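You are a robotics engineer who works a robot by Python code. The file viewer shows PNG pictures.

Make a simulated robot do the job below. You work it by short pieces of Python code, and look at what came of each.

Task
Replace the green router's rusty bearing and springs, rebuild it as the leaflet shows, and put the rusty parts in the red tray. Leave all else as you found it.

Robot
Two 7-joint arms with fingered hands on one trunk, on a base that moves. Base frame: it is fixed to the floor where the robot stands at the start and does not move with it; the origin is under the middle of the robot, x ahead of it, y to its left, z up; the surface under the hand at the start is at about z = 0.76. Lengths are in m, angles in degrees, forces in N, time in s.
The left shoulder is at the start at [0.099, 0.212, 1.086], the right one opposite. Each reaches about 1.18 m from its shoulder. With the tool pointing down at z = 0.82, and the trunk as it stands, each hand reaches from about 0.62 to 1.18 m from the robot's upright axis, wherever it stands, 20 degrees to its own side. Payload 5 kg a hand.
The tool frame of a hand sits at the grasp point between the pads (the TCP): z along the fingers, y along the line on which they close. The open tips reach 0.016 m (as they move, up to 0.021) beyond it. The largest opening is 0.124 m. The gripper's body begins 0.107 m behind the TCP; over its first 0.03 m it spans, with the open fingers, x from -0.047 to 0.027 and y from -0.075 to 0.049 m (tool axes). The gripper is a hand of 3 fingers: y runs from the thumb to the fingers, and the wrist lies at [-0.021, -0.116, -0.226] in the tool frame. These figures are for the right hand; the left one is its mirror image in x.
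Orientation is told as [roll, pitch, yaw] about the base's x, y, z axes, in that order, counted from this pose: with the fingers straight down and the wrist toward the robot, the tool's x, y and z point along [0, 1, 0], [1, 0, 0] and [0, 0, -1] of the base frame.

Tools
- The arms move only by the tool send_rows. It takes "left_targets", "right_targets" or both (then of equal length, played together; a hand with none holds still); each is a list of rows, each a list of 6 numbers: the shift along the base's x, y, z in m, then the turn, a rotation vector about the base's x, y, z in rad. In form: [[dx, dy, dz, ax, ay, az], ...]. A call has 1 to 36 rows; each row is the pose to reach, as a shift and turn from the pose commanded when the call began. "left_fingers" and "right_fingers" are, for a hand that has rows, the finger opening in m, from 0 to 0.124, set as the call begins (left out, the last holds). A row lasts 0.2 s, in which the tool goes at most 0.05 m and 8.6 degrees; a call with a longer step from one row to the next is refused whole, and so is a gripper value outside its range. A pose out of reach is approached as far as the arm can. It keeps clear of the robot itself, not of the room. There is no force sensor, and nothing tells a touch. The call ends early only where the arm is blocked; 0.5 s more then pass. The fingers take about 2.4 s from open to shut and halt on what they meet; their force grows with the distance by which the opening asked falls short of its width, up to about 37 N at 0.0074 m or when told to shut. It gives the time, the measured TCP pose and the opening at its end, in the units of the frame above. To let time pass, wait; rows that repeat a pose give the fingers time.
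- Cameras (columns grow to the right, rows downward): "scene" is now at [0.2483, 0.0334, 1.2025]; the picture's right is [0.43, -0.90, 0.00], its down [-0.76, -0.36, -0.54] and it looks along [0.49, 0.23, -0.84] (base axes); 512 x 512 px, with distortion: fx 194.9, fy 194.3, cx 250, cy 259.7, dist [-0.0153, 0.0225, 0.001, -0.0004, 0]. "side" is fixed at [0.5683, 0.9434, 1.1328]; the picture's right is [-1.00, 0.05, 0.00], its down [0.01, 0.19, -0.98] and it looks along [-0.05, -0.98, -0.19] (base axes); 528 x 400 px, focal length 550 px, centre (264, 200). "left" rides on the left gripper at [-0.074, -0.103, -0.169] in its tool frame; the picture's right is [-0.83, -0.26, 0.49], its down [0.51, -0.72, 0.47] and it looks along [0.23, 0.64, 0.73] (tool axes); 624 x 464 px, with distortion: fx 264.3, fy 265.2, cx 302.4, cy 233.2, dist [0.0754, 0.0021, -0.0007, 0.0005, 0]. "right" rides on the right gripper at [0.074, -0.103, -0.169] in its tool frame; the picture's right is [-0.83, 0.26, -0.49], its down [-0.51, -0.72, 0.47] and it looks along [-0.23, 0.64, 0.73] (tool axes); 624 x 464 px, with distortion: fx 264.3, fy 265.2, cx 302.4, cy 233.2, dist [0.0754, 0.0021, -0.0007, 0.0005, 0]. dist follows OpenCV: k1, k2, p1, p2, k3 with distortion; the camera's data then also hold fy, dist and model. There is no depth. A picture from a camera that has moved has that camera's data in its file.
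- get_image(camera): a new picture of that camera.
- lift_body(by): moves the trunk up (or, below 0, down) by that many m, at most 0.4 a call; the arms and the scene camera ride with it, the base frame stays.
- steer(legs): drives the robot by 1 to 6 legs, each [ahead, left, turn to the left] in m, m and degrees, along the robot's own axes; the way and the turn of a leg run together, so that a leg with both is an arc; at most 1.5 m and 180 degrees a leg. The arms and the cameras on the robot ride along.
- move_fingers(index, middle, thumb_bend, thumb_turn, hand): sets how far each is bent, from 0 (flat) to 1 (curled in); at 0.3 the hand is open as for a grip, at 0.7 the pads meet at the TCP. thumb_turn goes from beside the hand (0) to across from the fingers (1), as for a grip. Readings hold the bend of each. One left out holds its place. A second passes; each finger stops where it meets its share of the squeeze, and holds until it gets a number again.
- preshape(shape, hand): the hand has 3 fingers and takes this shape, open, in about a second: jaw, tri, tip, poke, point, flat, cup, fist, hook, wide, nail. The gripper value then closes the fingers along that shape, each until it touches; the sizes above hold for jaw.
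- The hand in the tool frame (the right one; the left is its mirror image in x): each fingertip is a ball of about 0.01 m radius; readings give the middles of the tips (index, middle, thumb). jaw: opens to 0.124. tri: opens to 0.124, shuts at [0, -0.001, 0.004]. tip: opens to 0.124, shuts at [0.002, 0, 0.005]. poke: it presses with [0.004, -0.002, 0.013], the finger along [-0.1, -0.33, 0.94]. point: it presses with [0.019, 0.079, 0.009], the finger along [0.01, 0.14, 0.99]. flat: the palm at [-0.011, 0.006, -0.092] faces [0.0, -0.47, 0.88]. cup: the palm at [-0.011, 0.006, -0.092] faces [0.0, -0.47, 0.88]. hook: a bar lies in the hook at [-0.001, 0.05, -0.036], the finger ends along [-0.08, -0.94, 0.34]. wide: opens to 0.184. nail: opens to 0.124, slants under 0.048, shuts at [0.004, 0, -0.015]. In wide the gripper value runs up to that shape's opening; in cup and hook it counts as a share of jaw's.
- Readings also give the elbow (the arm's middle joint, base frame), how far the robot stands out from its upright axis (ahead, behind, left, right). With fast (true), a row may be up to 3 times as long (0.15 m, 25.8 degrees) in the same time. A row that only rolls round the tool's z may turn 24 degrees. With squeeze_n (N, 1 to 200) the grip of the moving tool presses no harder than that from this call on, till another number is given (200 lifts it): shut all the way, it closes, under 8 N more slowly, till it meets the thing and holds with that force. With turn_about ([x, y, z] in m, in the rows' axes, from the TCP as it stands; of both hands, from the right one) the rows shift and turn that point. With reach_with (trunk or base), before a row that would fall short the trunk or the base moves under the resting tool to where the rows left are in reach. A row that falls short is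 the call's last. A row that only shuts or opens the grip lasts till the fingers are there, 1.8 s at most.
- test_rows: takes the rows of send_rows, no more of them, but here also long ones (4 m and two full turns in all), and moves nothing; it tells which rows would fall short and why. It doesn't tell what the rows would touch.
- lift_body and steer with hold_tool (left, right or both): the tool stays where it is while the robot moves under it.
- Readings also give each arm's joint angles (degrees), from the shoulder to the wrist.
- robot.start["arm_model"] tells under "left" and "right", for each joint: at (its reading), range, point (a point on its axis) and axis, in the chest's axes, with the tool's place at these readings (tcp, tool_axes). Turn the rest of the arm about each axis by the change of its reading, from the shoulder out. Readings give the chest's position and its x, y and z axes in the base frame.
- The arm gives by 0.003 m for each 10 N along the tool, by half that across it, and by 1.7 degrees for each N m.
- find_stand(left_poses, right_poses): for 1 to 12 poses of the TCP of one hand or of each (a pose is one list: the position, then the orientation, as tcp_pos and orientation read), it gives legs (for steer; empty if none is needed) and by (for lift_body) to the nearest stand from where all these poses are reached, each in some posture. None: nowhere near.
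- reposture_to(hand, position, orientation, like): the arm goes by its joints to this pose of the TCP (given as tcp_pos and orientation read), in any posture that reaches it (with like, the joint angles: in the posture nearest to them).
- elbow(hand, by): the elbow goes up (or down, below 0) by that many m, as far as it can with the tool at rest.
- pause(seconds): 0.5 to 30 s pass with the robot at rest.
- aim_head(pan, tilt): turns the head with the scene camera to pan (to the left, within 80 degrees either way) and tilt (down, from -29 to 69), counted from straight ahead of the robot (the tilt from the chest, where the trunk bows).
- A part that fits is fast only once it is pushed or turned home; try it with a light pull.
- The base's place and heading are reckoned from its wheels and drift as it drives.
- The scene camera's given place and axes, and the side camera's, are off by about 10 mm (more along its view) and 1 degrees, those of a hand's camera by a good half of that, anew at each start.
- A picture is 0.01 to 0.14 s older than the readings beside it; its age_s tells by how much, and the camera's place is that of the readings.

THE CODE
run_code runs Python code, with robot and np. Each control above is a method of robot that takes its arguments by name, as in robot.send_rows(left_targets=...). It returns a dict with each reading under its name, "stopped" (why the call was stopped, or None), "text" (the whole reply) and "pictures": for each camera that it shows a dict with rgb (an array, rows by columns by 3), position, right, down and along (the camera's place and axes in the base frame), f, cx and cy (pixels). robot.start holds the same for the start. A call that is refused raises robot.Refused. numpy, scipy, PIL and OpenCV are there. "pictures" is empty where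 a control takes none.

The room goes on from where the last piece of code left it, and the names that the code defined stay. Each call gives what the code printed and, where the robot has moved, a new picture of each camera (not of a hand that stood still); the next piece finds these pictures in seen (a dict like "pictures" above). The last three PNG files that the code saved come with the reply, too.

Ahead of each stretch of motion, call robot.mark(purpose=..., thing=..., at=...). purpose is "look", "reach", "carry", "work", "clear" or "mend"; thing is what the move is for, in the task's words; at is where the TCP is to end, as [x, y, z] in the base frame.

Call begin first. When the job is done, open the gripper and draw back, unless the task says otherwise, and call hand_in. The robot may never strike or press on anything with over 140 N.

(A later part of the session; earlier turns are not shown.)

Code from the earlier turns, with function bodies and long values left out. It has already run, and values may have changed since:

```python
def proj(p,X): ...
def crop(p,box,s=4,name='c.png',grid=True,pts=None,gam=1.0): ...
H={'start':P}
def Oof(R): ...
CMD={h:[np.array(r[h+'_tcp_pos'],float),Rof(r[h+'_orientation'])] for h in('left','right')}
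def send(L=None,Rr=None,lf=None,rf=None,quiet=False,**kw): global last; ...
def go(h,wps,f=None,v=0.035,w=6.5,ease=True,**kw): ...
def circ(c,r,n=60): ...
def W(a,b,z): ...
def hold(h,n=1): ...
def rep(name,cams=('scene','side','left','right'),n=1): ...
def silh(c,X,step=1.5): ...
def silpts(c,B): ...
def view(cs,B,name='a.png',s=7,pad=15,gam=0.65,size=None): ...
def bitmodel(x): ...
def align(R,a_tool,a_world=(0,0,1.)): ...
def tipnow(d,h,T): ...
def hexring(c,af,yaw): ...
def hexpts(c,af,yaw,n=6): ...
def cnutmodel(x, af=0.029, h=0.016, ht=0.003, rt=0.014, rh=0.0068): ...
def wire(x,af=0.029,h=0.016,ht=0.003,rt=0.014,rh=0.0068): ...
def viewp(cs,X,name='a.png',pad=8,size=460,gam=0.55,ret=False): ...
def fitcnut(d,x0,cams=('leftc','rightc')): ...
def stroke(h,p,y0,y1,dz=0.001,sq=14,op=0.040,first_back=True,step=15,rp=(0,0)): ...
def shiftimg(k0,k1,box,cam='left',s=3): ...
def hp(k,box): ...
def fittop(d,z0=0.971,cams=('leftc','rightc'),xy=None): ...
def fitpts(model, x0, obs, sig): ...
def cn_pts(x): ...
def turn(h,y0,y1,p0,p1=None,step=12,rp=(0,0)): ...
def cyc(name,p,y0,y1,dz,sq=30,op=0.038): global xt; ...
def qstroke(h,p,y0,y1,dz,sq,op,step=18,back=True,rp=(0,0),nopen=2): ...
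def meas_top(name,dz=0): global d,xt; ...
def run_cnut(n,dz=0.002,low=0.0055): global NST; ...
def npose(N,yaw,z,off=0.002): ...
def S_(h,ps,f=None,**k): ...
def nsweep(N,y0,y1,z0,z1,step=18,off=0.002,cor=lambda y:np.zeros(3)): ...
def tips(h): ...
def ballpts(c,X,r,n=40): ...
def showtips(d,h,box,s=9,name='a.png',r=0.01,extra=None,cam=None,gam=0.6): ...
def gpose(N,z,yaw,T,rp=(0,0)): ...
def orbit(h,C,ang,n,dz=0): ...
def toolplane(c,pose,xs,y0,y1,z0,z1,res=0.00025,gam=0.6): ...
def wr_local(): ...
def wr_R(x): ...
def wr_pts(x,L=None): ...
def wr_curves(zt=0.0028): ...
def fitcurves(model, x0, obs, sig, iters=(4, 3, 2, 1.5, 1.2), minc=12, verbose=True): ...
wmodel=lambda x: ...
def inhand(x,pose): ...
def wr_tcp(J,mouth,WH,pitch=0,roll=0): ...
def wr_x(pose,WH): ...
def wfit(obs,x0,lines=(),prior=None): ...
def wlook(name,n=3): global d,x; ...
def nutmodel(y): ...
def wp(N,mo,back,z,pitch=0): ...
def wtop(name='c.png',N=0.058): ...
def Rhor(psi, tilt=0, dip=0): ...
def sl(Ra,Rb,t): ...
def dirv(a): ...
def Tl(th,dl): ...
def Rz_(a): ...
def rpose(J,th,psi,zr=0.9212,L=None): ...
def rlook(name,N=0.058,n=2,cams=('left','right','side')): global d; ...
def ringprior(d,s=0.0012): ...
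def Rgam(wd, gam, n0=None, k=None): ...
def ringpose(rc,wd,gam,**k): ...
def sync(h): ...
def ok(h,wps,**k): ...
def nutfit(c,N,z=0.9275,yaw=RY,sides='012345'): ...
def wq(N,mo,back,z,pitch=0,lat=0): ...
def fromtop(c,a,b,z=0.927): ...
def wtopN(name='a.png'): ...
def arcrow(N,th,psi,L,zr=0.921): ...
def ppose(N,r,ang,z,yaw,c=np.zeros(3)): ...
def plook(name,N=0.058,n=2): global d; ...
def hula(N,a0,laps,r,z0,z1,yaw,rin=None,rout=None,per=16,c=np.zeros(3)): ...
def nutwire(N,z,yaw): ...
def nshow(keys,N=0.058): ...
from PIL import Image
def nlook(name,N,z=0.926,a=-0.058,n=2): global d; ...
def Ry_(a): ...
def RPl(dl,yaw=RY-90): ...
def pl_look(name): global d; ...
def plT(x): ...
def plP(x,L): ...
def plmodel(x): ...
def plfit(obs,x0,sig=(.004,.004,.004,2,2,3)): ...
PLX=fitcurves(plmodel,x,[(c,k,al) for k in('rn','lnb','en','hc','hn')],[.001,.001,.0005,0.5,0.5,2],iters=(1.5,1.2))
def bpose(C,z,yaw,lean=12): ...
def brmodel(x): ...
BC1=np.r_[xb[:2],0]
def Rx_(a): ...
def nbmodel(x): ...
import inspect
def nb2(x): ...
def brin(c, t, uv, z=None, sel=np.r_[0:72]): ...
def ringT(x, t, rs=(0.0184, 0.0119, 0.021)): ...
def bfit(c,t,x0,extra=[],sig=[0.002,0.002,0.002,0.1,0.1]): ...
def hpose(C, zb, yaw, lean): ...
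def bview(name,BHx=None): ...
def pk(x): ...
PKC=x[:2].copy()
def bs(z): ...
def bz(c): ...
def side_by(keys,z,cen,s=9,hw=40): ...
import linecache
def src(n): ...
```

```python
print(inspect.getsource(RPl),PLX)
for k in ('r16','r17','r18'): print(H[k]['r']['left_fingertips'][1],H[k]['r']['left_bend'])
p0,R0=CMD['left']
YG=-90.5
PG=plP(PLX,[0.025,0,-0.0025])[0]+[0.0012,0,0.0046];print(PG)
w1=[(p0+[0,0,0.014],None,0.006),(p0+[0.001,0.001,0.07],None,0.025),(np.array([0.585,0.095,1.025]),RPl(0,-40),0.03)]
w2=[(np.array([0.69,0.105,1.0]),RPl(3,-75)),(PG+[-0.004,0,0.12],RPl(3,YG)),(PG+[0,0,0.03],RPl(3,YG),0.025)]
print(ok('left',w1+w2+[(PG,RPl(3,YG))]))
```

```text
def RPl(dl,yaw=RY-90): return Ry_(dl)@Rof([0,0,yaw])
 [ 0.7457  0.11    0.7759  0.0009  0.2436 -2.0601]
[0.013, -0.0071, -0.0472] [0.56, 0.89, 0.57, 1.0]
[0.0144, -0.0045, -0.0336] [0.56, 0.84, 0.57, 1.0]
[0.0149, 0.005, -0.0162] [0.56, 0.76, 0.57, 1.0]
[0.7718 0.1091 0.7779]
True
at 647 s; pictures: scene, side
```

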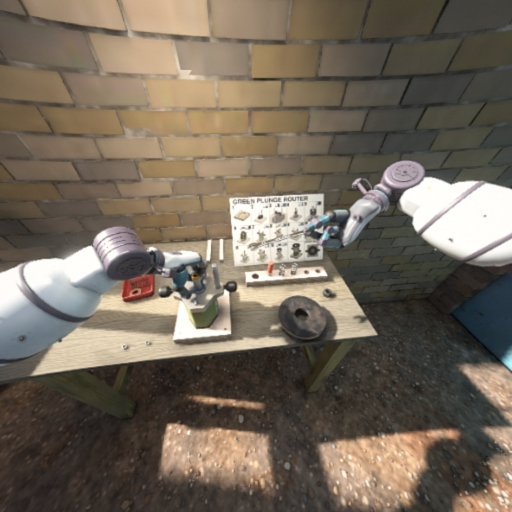

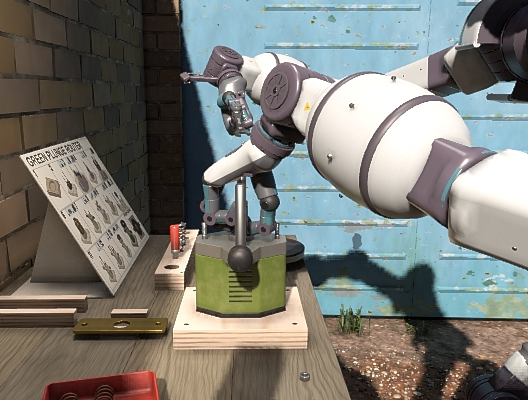

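```python
w1=[(p0+[0,0,0.012],None,0.008),(p0+[0.001,0.001,0.09],None,0.025),(np.array([0.585,0.095,1.03]),RPl(0,-38),0.03)]
robot.mark(purpose='clear',thing='new bearing',at=[0.585,0.095,1.03])
go('left',w1,f=0.046)
d=rep('s27',('left',),2);c=d['leftc'];u=proj(c,np.array([np.r_[PKC,0.915]]))[0]
crop(c,(u[0]-45,u[1]-45,u[0]+45,u[1]+45),9,'b.png',gam=0.8)
robot.mark(purpose='reach',thing='brass plate',at=[float(v) for v in PG])
last=robot.preshape(shape='tip',hand='left')
go('left',w2,f=0.06,squeeze_n=22)
d=rep('s28',('left','side'),2);c=d['leftc']
crop(c,(250,190,440,360),6,'a.png',gam=0.7,pts=proj(c,np.vstack(list(plmodel(PLX).values()))))
```

```text
t 648.9 stopped None
left [0.588, 0.0936, 1.0305] [0.2, -0.1, -37.6] w 0.0485 err mm [ 3.  -1.4  0.5] deg [ 0.1 -0.2  0.4] 
   tips [[-0.0033, 0.0335, -0.014], [0.0135, -0.0056, -0.0573], [-0.0032, -0.0341, -0.0166]] q [88.0, 45.6, -50.1, 120.0, 63.4, -81.4, 25.0]
left true tcp [0.5869 0.0936 1.029 ] router [0.031  0.0094 1.029 ] dev mm [ 1.9 -1.4 -1. ] deg [ 0.2 -0.2  0.4]
t 653.3 stopped None
left [0.7718, 0.109, 0.8064] [-3.0, -0.2, -90.2] w 0.06 err mm [-0.  -0.1 -1.5] deg [-0.2  0.   0.3] 
   tips [[-0.0002, 0.0391, 0.0054], [0.013, -0.0044, -0.0558], [-0.0002, -0.041, 0.0042]] q [88.6, 23.9, -54.7, 56.7, 91.1, -80.3, -67.7]
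left true tcp [0.7716 0.1093 0.8073] router [0.2152 0.0301 0.8073] dev mm [-0.2  0.2 -0.6] deg [-0.1 -0.2  0.3]
at 653 s; pictures: scene, left, side, b.png, a.png
```

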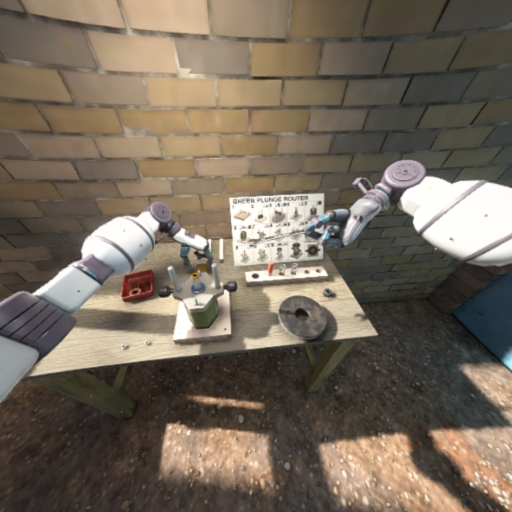

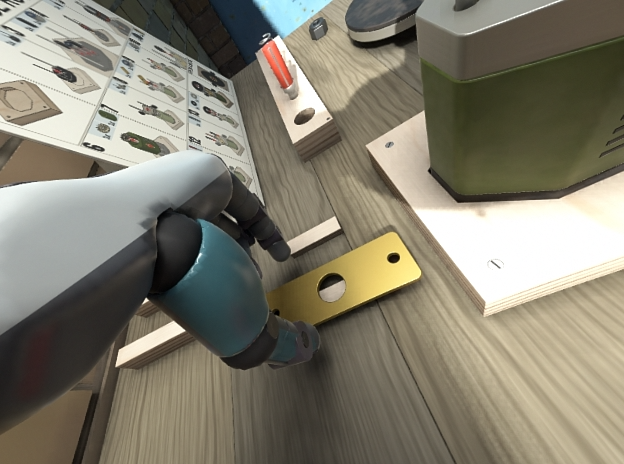

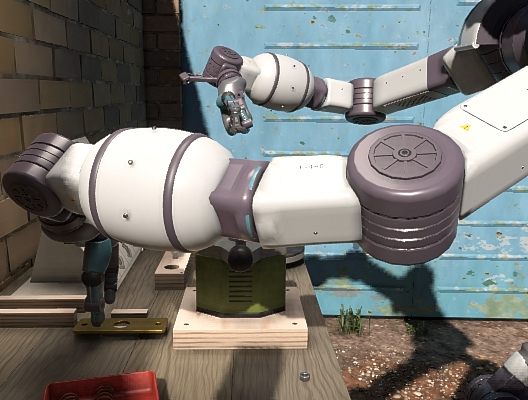

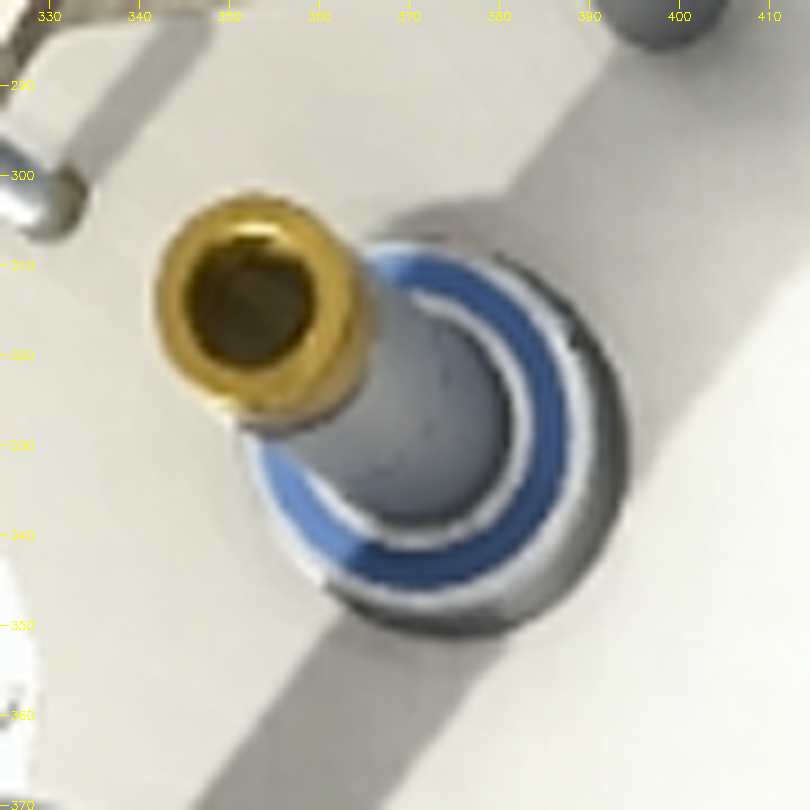

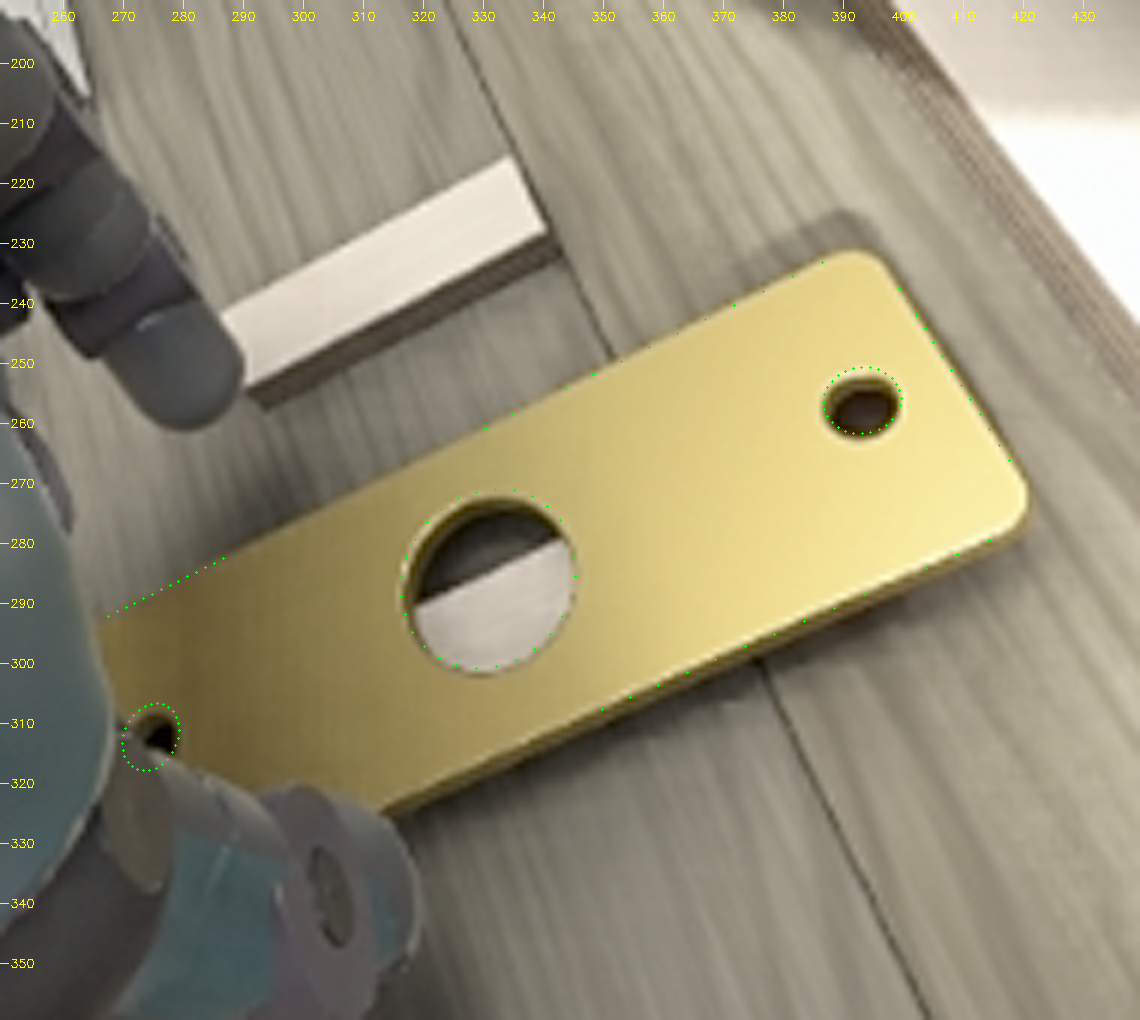

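```python
go('left',[(PG+[0,0,0.008],RPl(3,YG-0.3),0.012),(PG+[0,0,0.0003],RPl(3,YG-0.3),0.004)])
d=rep('s29',('left','side'),2);c=d['leftc']
pp,R=d['leftt']
for t_ in last['left_fingertips']: print(pp+R@np.array(t_))
showtips(d,'left',(60,290,150,345),14,'a.png',cam='side',r=0.009,gam=0.7)
```

```text
t 654.8 stopped None
left [0.7731, 0.1092, 0.7783] [-3.0, -0.2, -90.8] w 0.06 err mm [1.3 0.1 0.1] deg [-0.2  0.  -0. ] 
   tips [[-0.0002, 0.0391, 0.0054], [0.013, -0.0044, -0.0558], [-0.0002, -0.041, 0.0042]] q [87.5, 22.5, -54.6, 53.7, 90.6, -79.5, -70.7]
left true tcp [0.7725 0.108  0.7785] router [0.2161 0.0288 0.7785] dev mm [ 0.7 -1.1  0.3] deg [-0.2 -0.1  0.1]
[0.7716 0.0689 0.7732]
[0.7884 0.1124 0.8335]
[0.7726 0.149  0.7741]
at 655 s; pictures: scene, left, side, a.png
```

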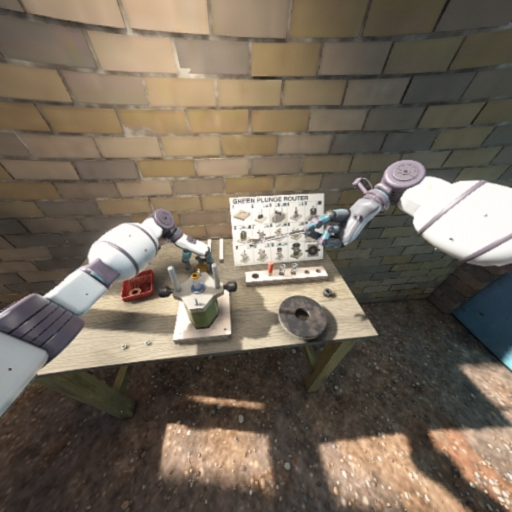

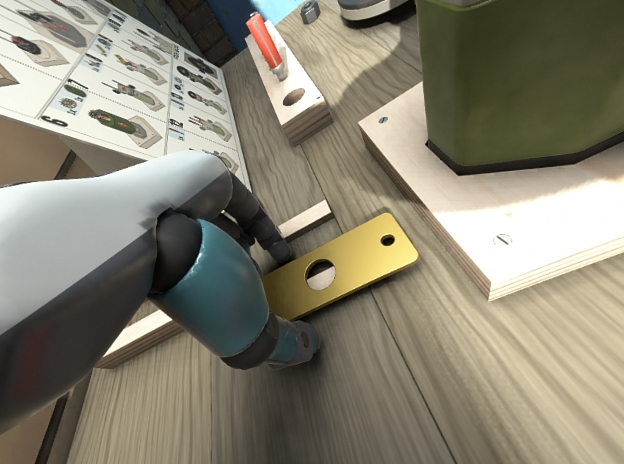

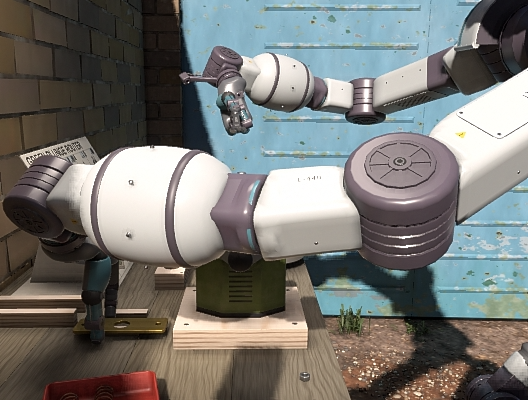

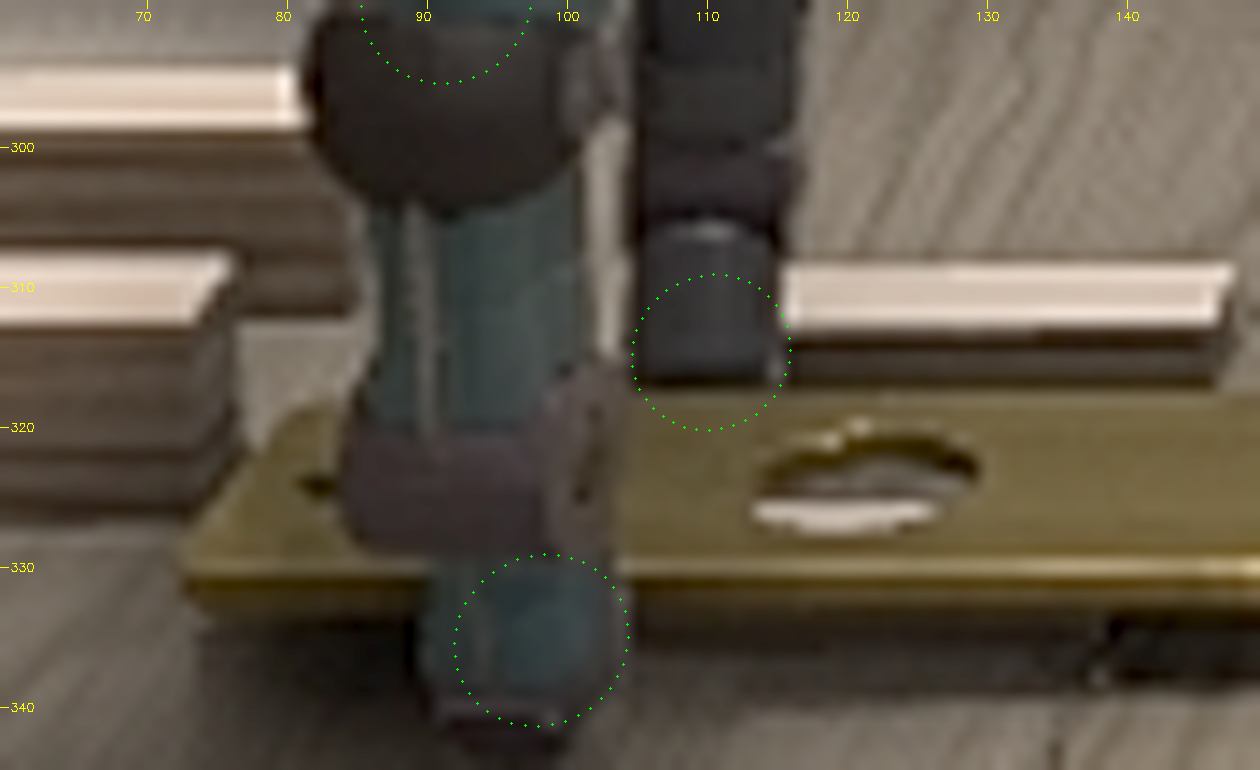

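```python
p0,R0=CMD['left']
send(L=[(p0+[0,0.0003,-0.0007],R0)]*2,lf=0.0,squeeze_n=24)
send(L=hold('left',1),lf=0.0)
last=robot.move_fingers(middle=0.63,hand='left');print(last['left_bend'],last['left_fingertips'])
last=robot.move_fingers(middle=0.603,hand='left');print(last['left_bend'],last['left_fingertips'])
d=rep('s30',('left','side'),2);c=d['leftc']
pp,R=d['leftt']
for t_ in last['left_fingertips']: print(pp+R@np.array(t_))
crop(d['side'],(65,290,175,345),13,'a.png',gam=0.7)
crop(c,(230,190,440,360),5,'b.png',gam=0.7,pts=proj(c,np.vstack(list(plmodel(PLX).values()))))
```

```text
t 656.6 stopped None
left [0.7721, 0.1086, 0.7779] [-3.0, -0.2, -90.7] w 0.0421 err mm [ 0.3 -0.8  0.4] deg [-0.2  0.   0.1] 
   tips [[-0.0008, 0.0287, 0.0043], [0.0128, -0.0052, -0.0661], [0.0004, -0.0322, 0.0023]] q [87.5, 22.5, -54.6, 53.6, 90.6, -79.4, -70.7]
t 657.0 stopped None
left [0.7721, 0.1086, 0.7779] [-3.0, -0.2, -90.7] w 0.0421 err mm [ 0.3 -0.8  0.4] deg [-0.2  0.   0.1] 
   tips [[-0.0008, 0.0287, 0.0043], [0.0132, -0.004, -0.0691], [0.0004, -0.0322, 0.0023]] q [87.5, 22.5, -54.6, 53.6, 90.6, -79.4, -70.7]
[0.57, 0.88, 0.57, 1.0] [[-0.0008, 0.0287, 0.0043], [0.0136, -0.0007, -0.0486], [0.0004, -0.0322, 0.0023]]
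[0.57, 0.79, 0.57, 1.0] [[-0.0008, 0.0287, 0.0043], [0.0135, 0.008, -0.0291], [0.0004, -0.0322, 0.0023]]
left true tcp [0.7728 0.1084 0.7775] router [0.2164 0.0292 0.7775] dev mm [ 0.9 -1.1 -0. ] deg [-0.1 -0.1  0.1]
[0.7714 0.0797 0.7733]
[0.7876 0.1002 0.8059]
[0.7734 0.1406 0.7751]
at 659 s; pictures: scene, left, side, a.png, b.png
```

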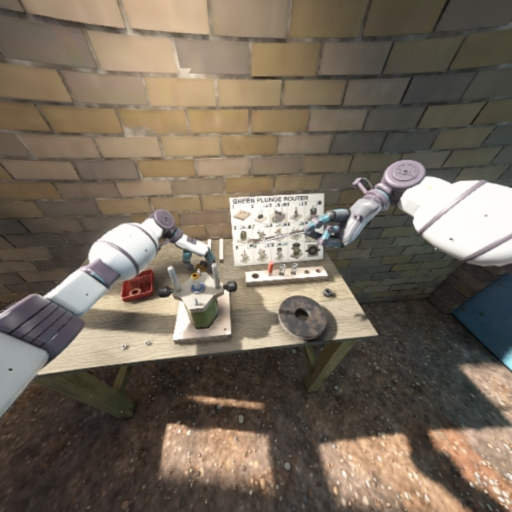

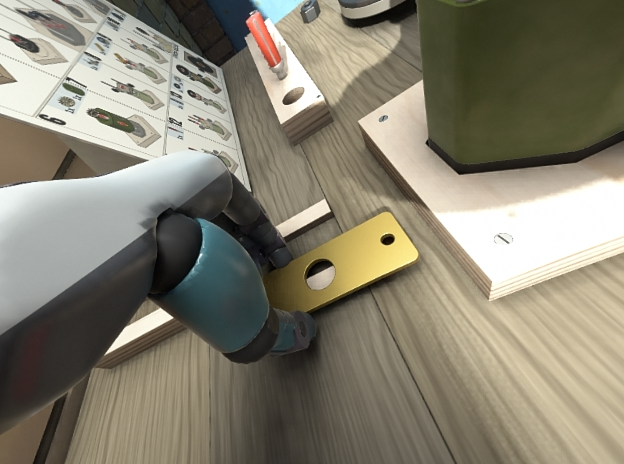

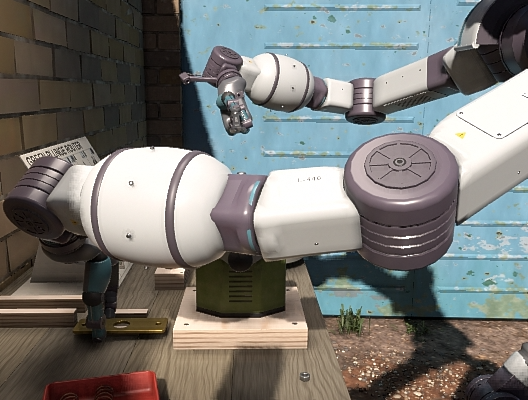

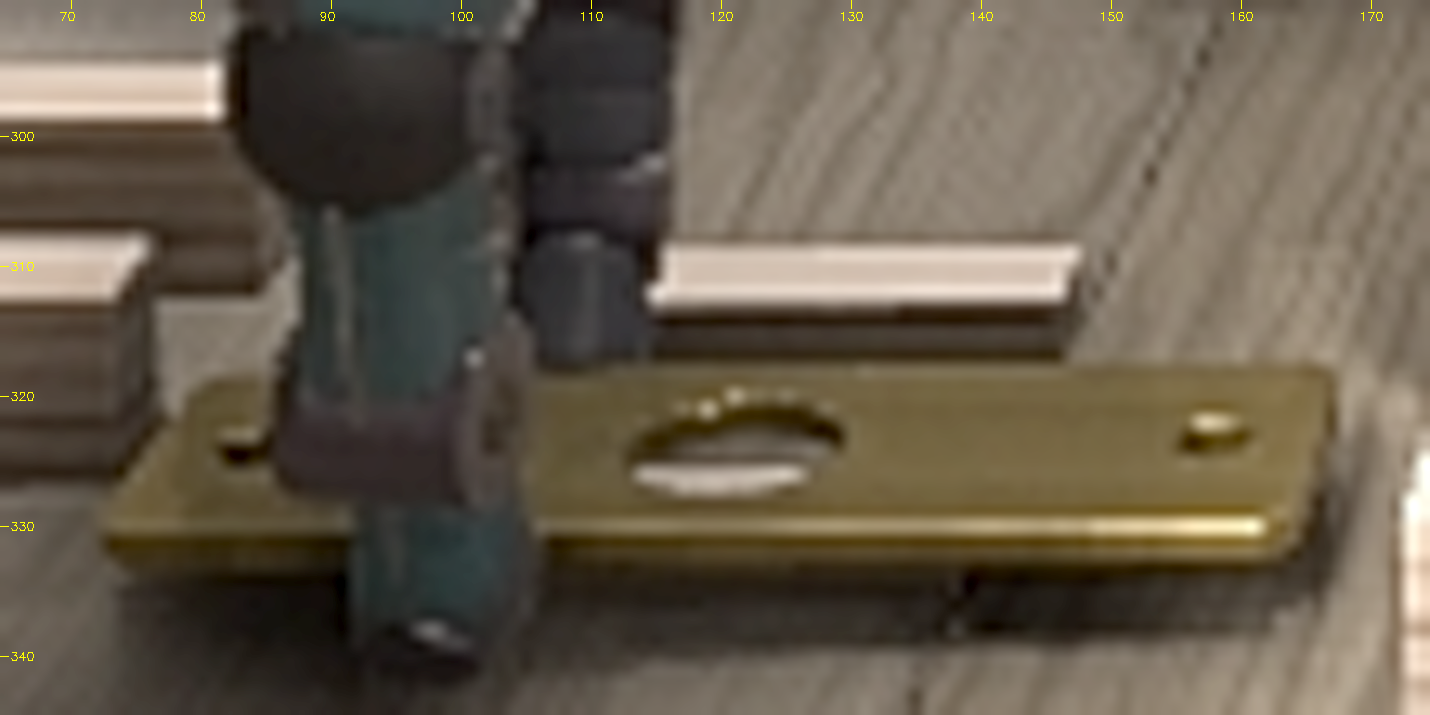

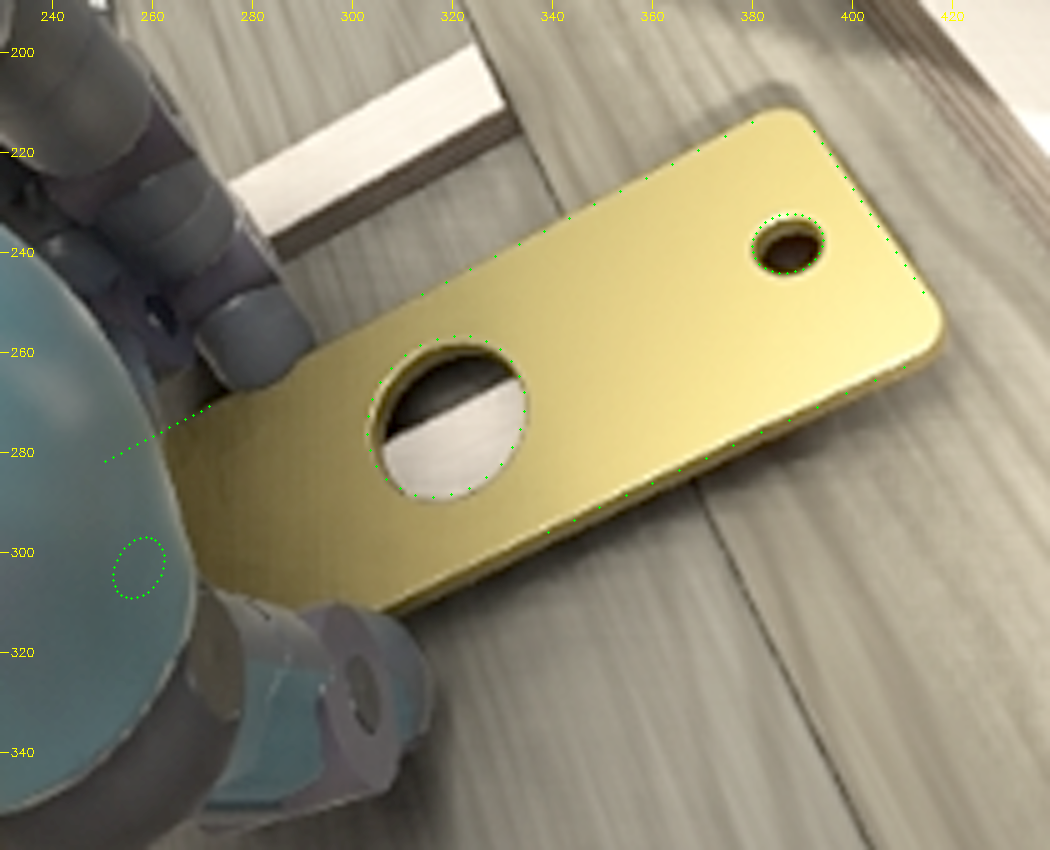

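```python
last=robot.pause(seconds=0.8);print(last['left_bend'],last['left_fingertips'])
d=rep('s31',('left','side'),2);c=d['leftc']
pp,R=d['leftt']
for t_ in last['left_fingertips']: print(pp+R@np.array(t_))
crop(d['side'],(65,290,175,345),13,'a.png',gam=0.7)
crop(c,(230,190,440,360),5,'b.png',gam=0.7,pts=proj(c,np.vstack(list(plmodel(PLX).values()))))
```

```text
[0.57, 0.79, 0.57, 1.0] [[-0.0008, 0.0287, 0.0043], [0.014, 0.0083, -0.0288], [0.0004, -0.0322, 0.0023]]
left true tcp [0.7728 0.1084 0.7775] router [0.2163 0.0292 0.7775] dev mm [ 0.9 -1.  -0. ] deg [-0.1 -0.1  0.1]
[0.7714 0.0797 0.7733]
[0.7881 0.1    0.8055]
[0.7734 0.1406 0.7751]
at 660 s; pictures: scene, side, a.png, b.png
```

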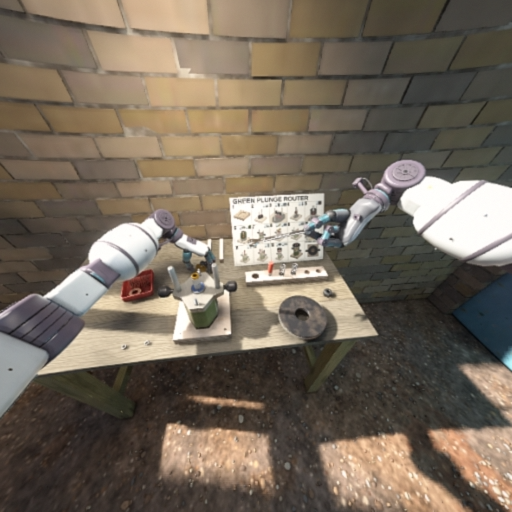

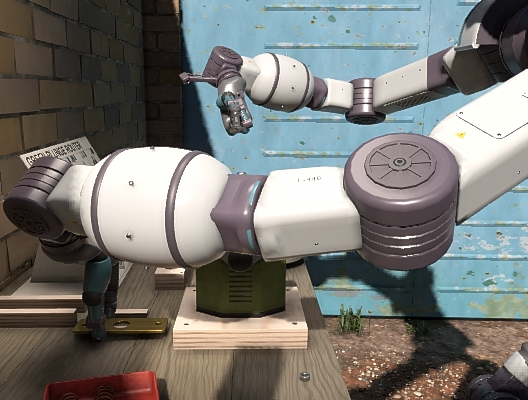

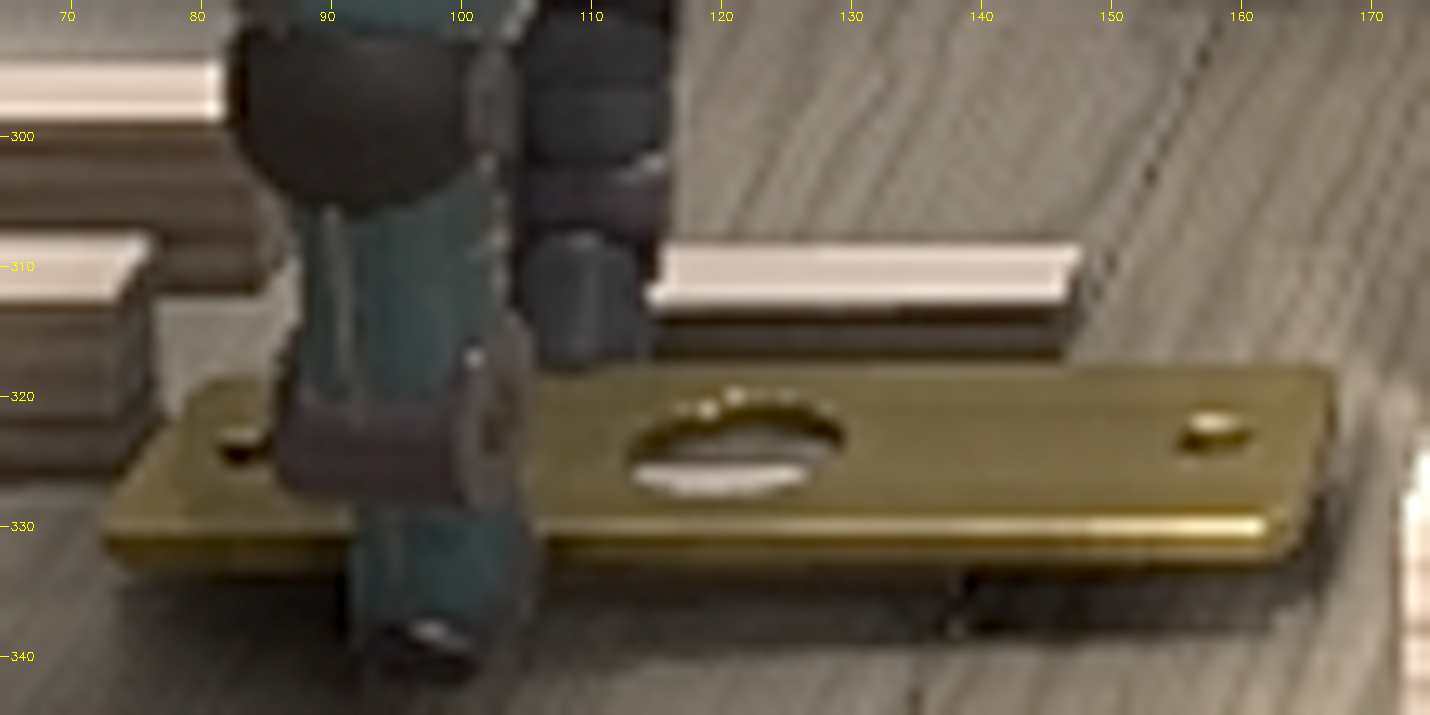

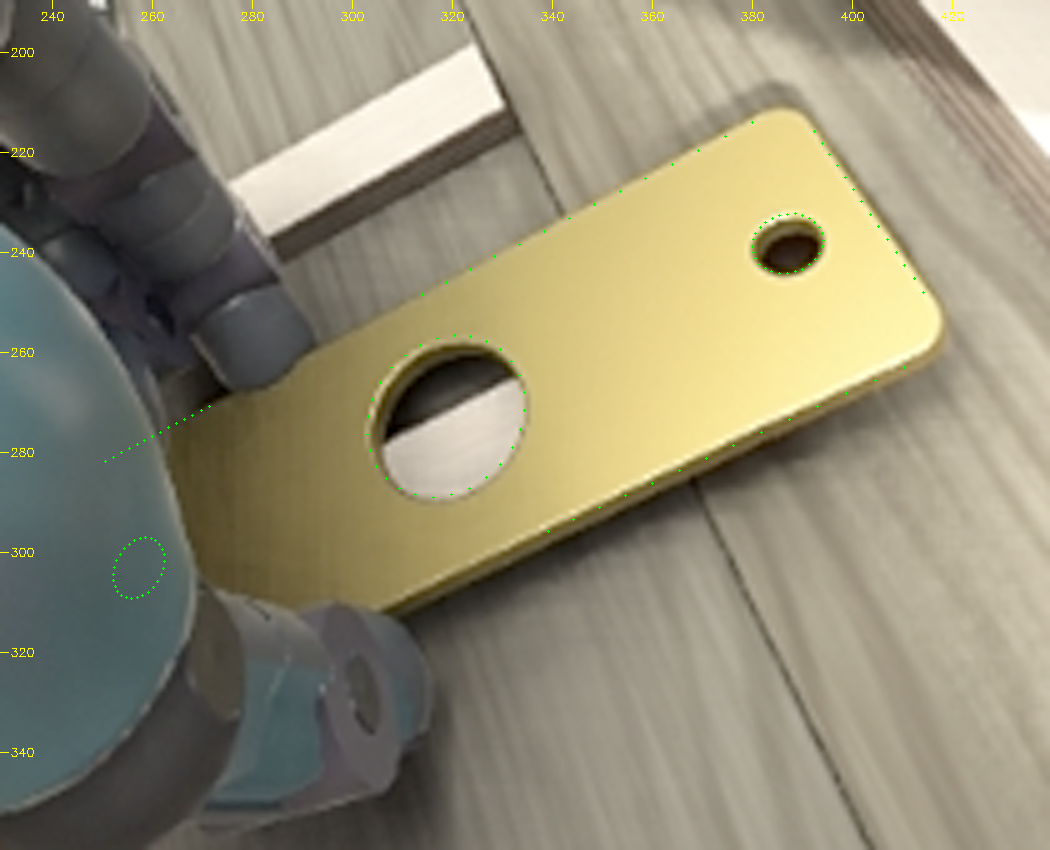

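```python
last=robot.move_fingers(middle=0.55,hand='left');print(last['left_bend'],last['left_fingertips'])
d=rep('s32',('left','side'),2);c=d['leftc']
pp,R=d['leftt']
for t_ in last['left_fingertips']: print(pp+R@np.array(t_))
crop(d['side'],(65,290,175,345),13,'a.png',gam=0.7)
crop(c,(230,190,440,360),5,'b.png',gam=0.7,pts=proj(c,np.vstack(list(plmodel(PLX).values()))))
```

```text
[0.57, 0.73, 0.57, 1.0] [[-0.0008, 0.0287, 0.0043], [0.0149, 0.0156, -0.0151], [0.0004, -0.0322, 0.0023]]
left true tcp [0.7727 0.1086 0.7776] router [0.2163 0.0294 0.7776] dev mm [ 0.9 -0.9  0.1] deg [-0.  -0.1  0.1]
[0.7714 0.0799 0.7734]
[0.7882 0.0928 0.7919]
[0.7734 0.1408 0.7752]
at 661 s; pictures: scene, side, a.png, b.png
```

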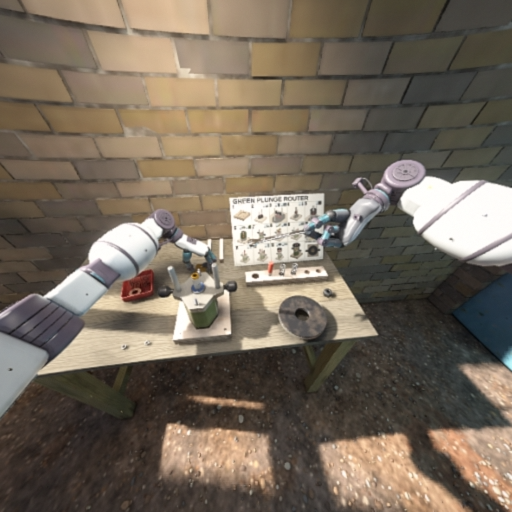

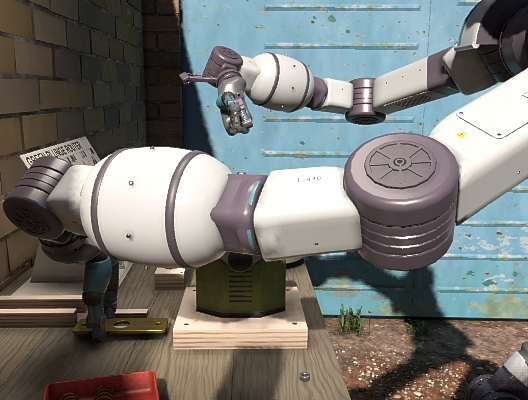

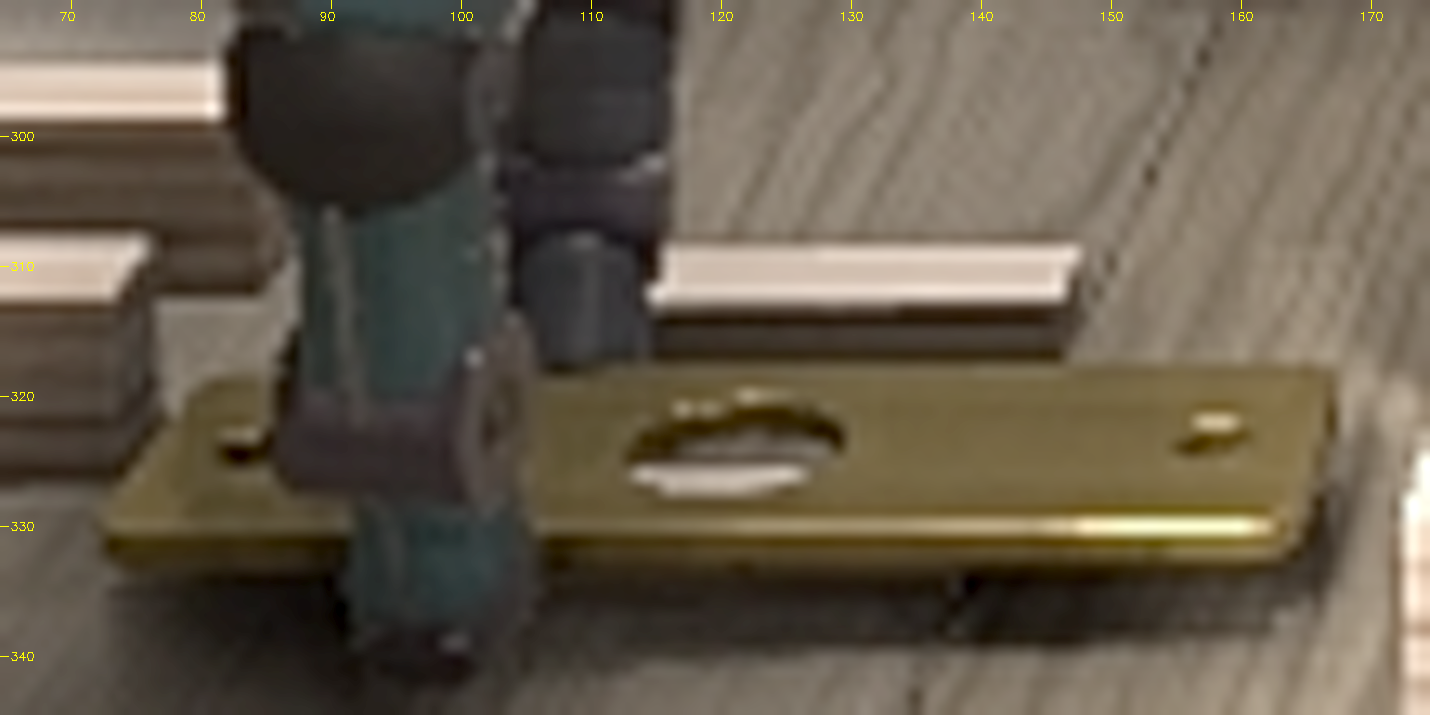

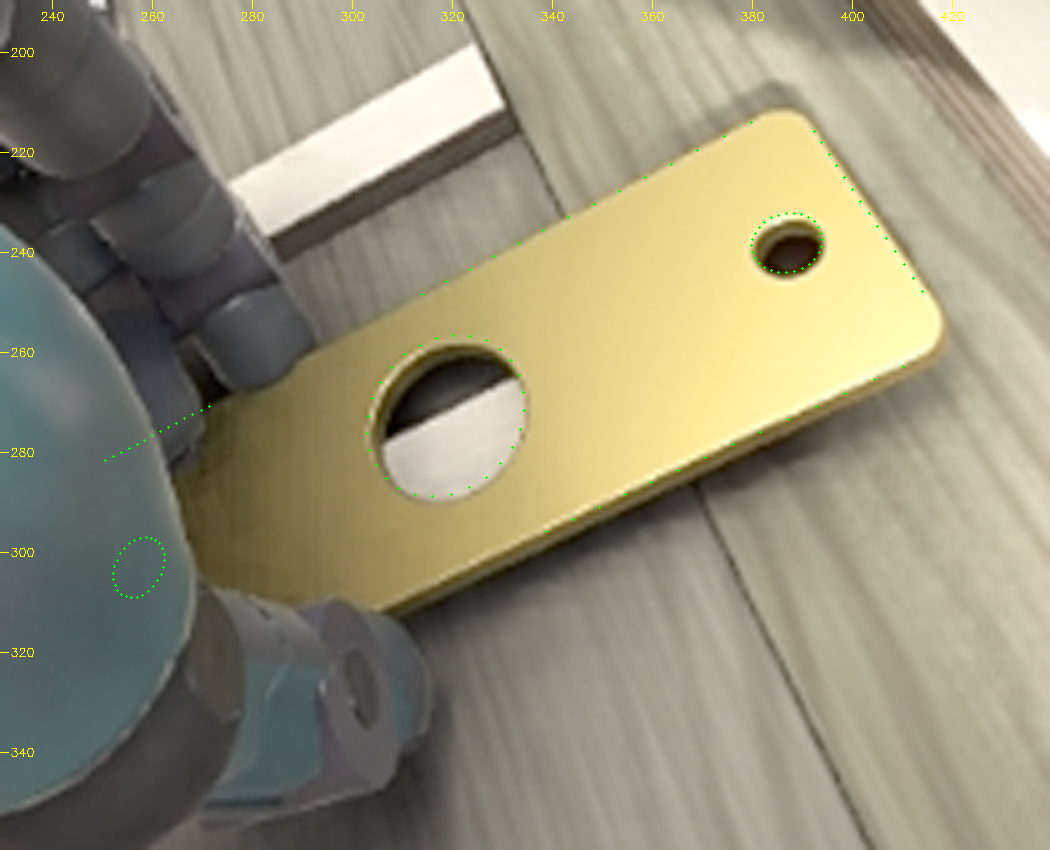

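```python
last=robot.move_fingers(middle=0.655,hand='left');print(last['left_bend'],last['left_fingertips'])
d=rep('s33',('left','side'),2);c=d['leftc']
pp,R=d['leftt']
for t_ in last['left_fingertips']: print(pp+R@np.array(t_))
crop(d['side'],(65,290,175,345),13,'a.png',gam=0.7)
crop(c,(230,190,440,360),5,'b.png',gam=0.7,pts=proj(c,np.vstack(list(plmodel(PLX).values()))))
```

```text
[0.57, 0.74, 0.57, 1.0] [[-0.0008, 0.0287, 0.0043], [0.0154, 0.007, -0.0101], [-0.0003, -0.0337, 0.0046]]
left true tcp [0.7727 0.1085 0.7777] router [0.2163 0.0293 0.7777] dev mm [ 0.9 -0.9  0.1] deg [-0.  -0.1  0.1]
[0.7714 0.0798 0.7734]
[0.7885 0.1013 0.787 ]
[0.7726 0.1422 0.773 ]
at 662 s; pictures: scene, side, a.png, b.png
```

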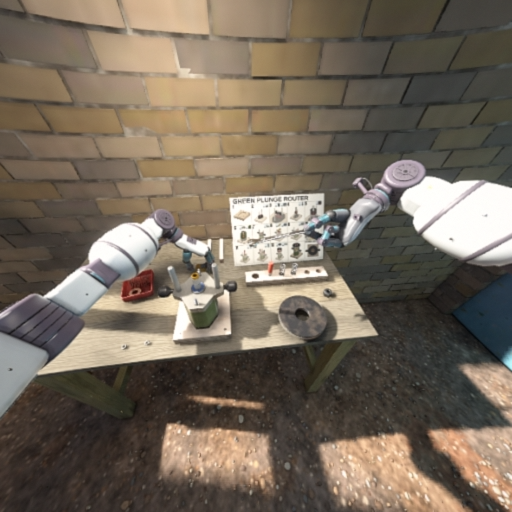

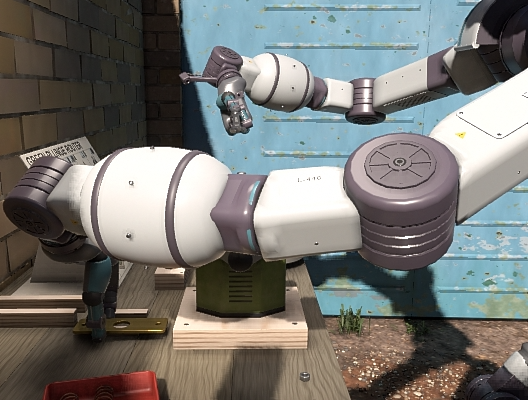

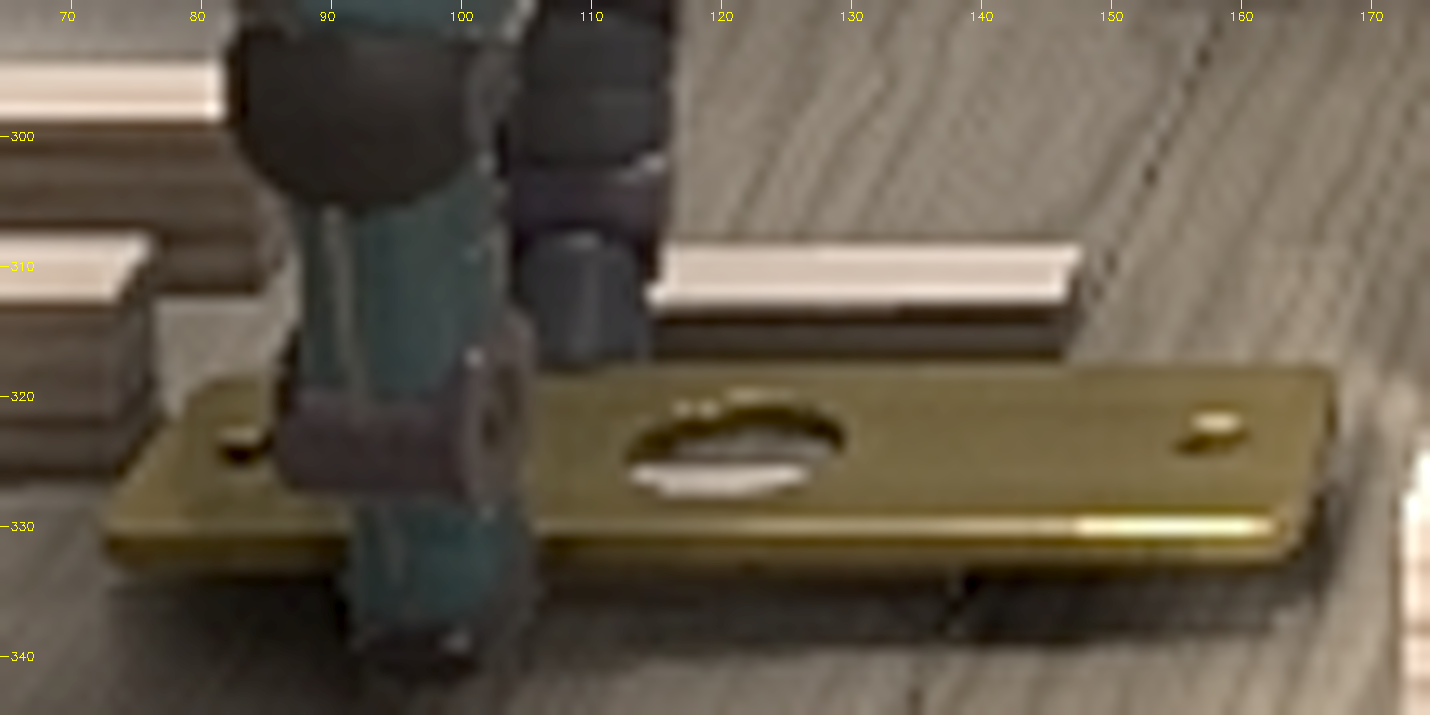

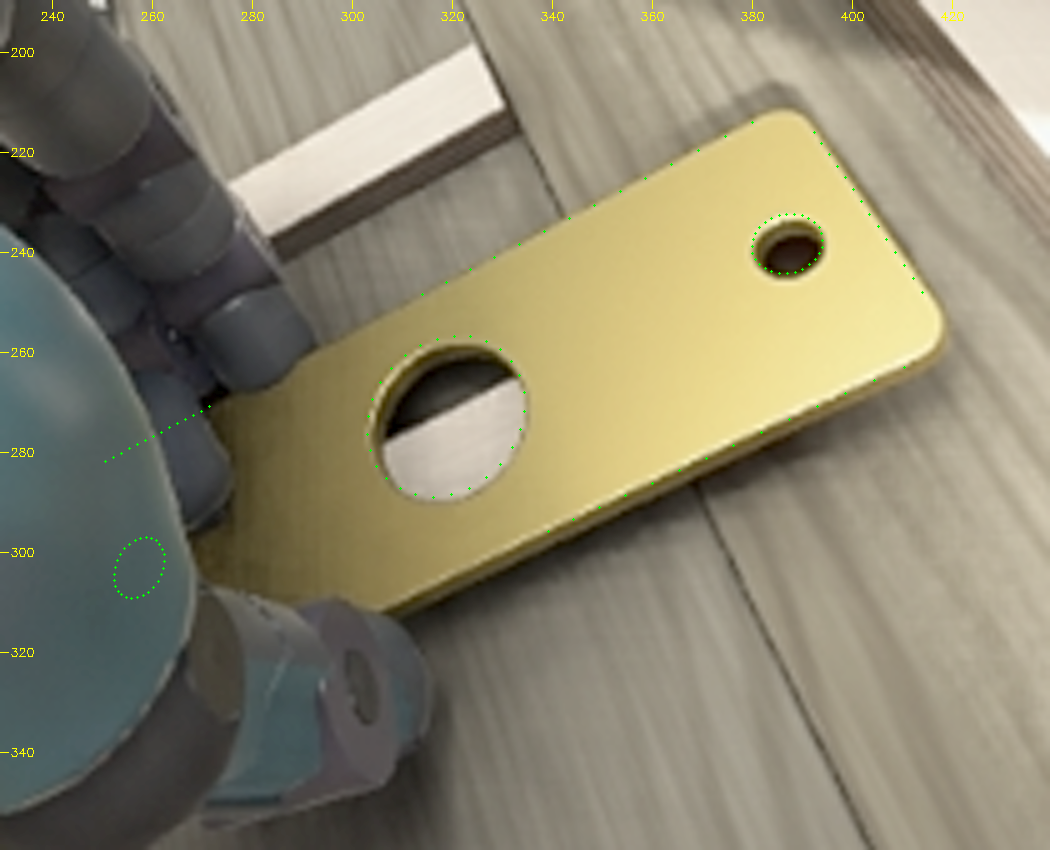

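```python
p0,R0=CMD['left']
robot.mark(purpose='carry',thing='brass plate',at=[float(v) for v in W(0.027,0,0.9235)])
send(L=[(p0+[0,0,z],RPl(r,YG-0.3)) for z,r in((0.002,3.3),(0.005,4),(0.009,4.6),(0.014,5),(0.020,5.3),(0.027,5.5),(0.032,5.5))])
d=rep('s34',('left','side'),2);c=d['leftc']
print(last['left_fingertips'])
crop(d['side'],(65,270,175,335),13,'a.png',gam=0.7)
crop(c,(230,190,440,360),5,'b.png',gam=0.7)
```

```text
t 663.6 stopped None
left [0.7735, 0.108, 0.8092] [-5.3, -0.2, -90.6] w 0.0469 err mm [ 1.7 -1.4 -0.3] deg [-0.1 -0.2  0.2] 
   tips [[-0.0008, 0.0287, 0.0043], [0.0151, 0.0075, -0.0049], [0.0002, -0.0321, 0.0043]] q [89.3, 22.3, -53.9, 53.7, 91.2, -82.8, -68.1]
left true tcp [0.7722 0.1078 0.8093] router [0.2158 0.0287 0.8093] dev mm [ 0.3 -1.6 -0.2] deg [-0.1 -0.5  0.2]
[[-0.0008, 0.0287, 0.0043], [0.0151, 0.0075, -0.0049], [0.0002, -0.0321, 0.0043]]
at 664 s; pictures: scene, left, side, a.png, b.png
```

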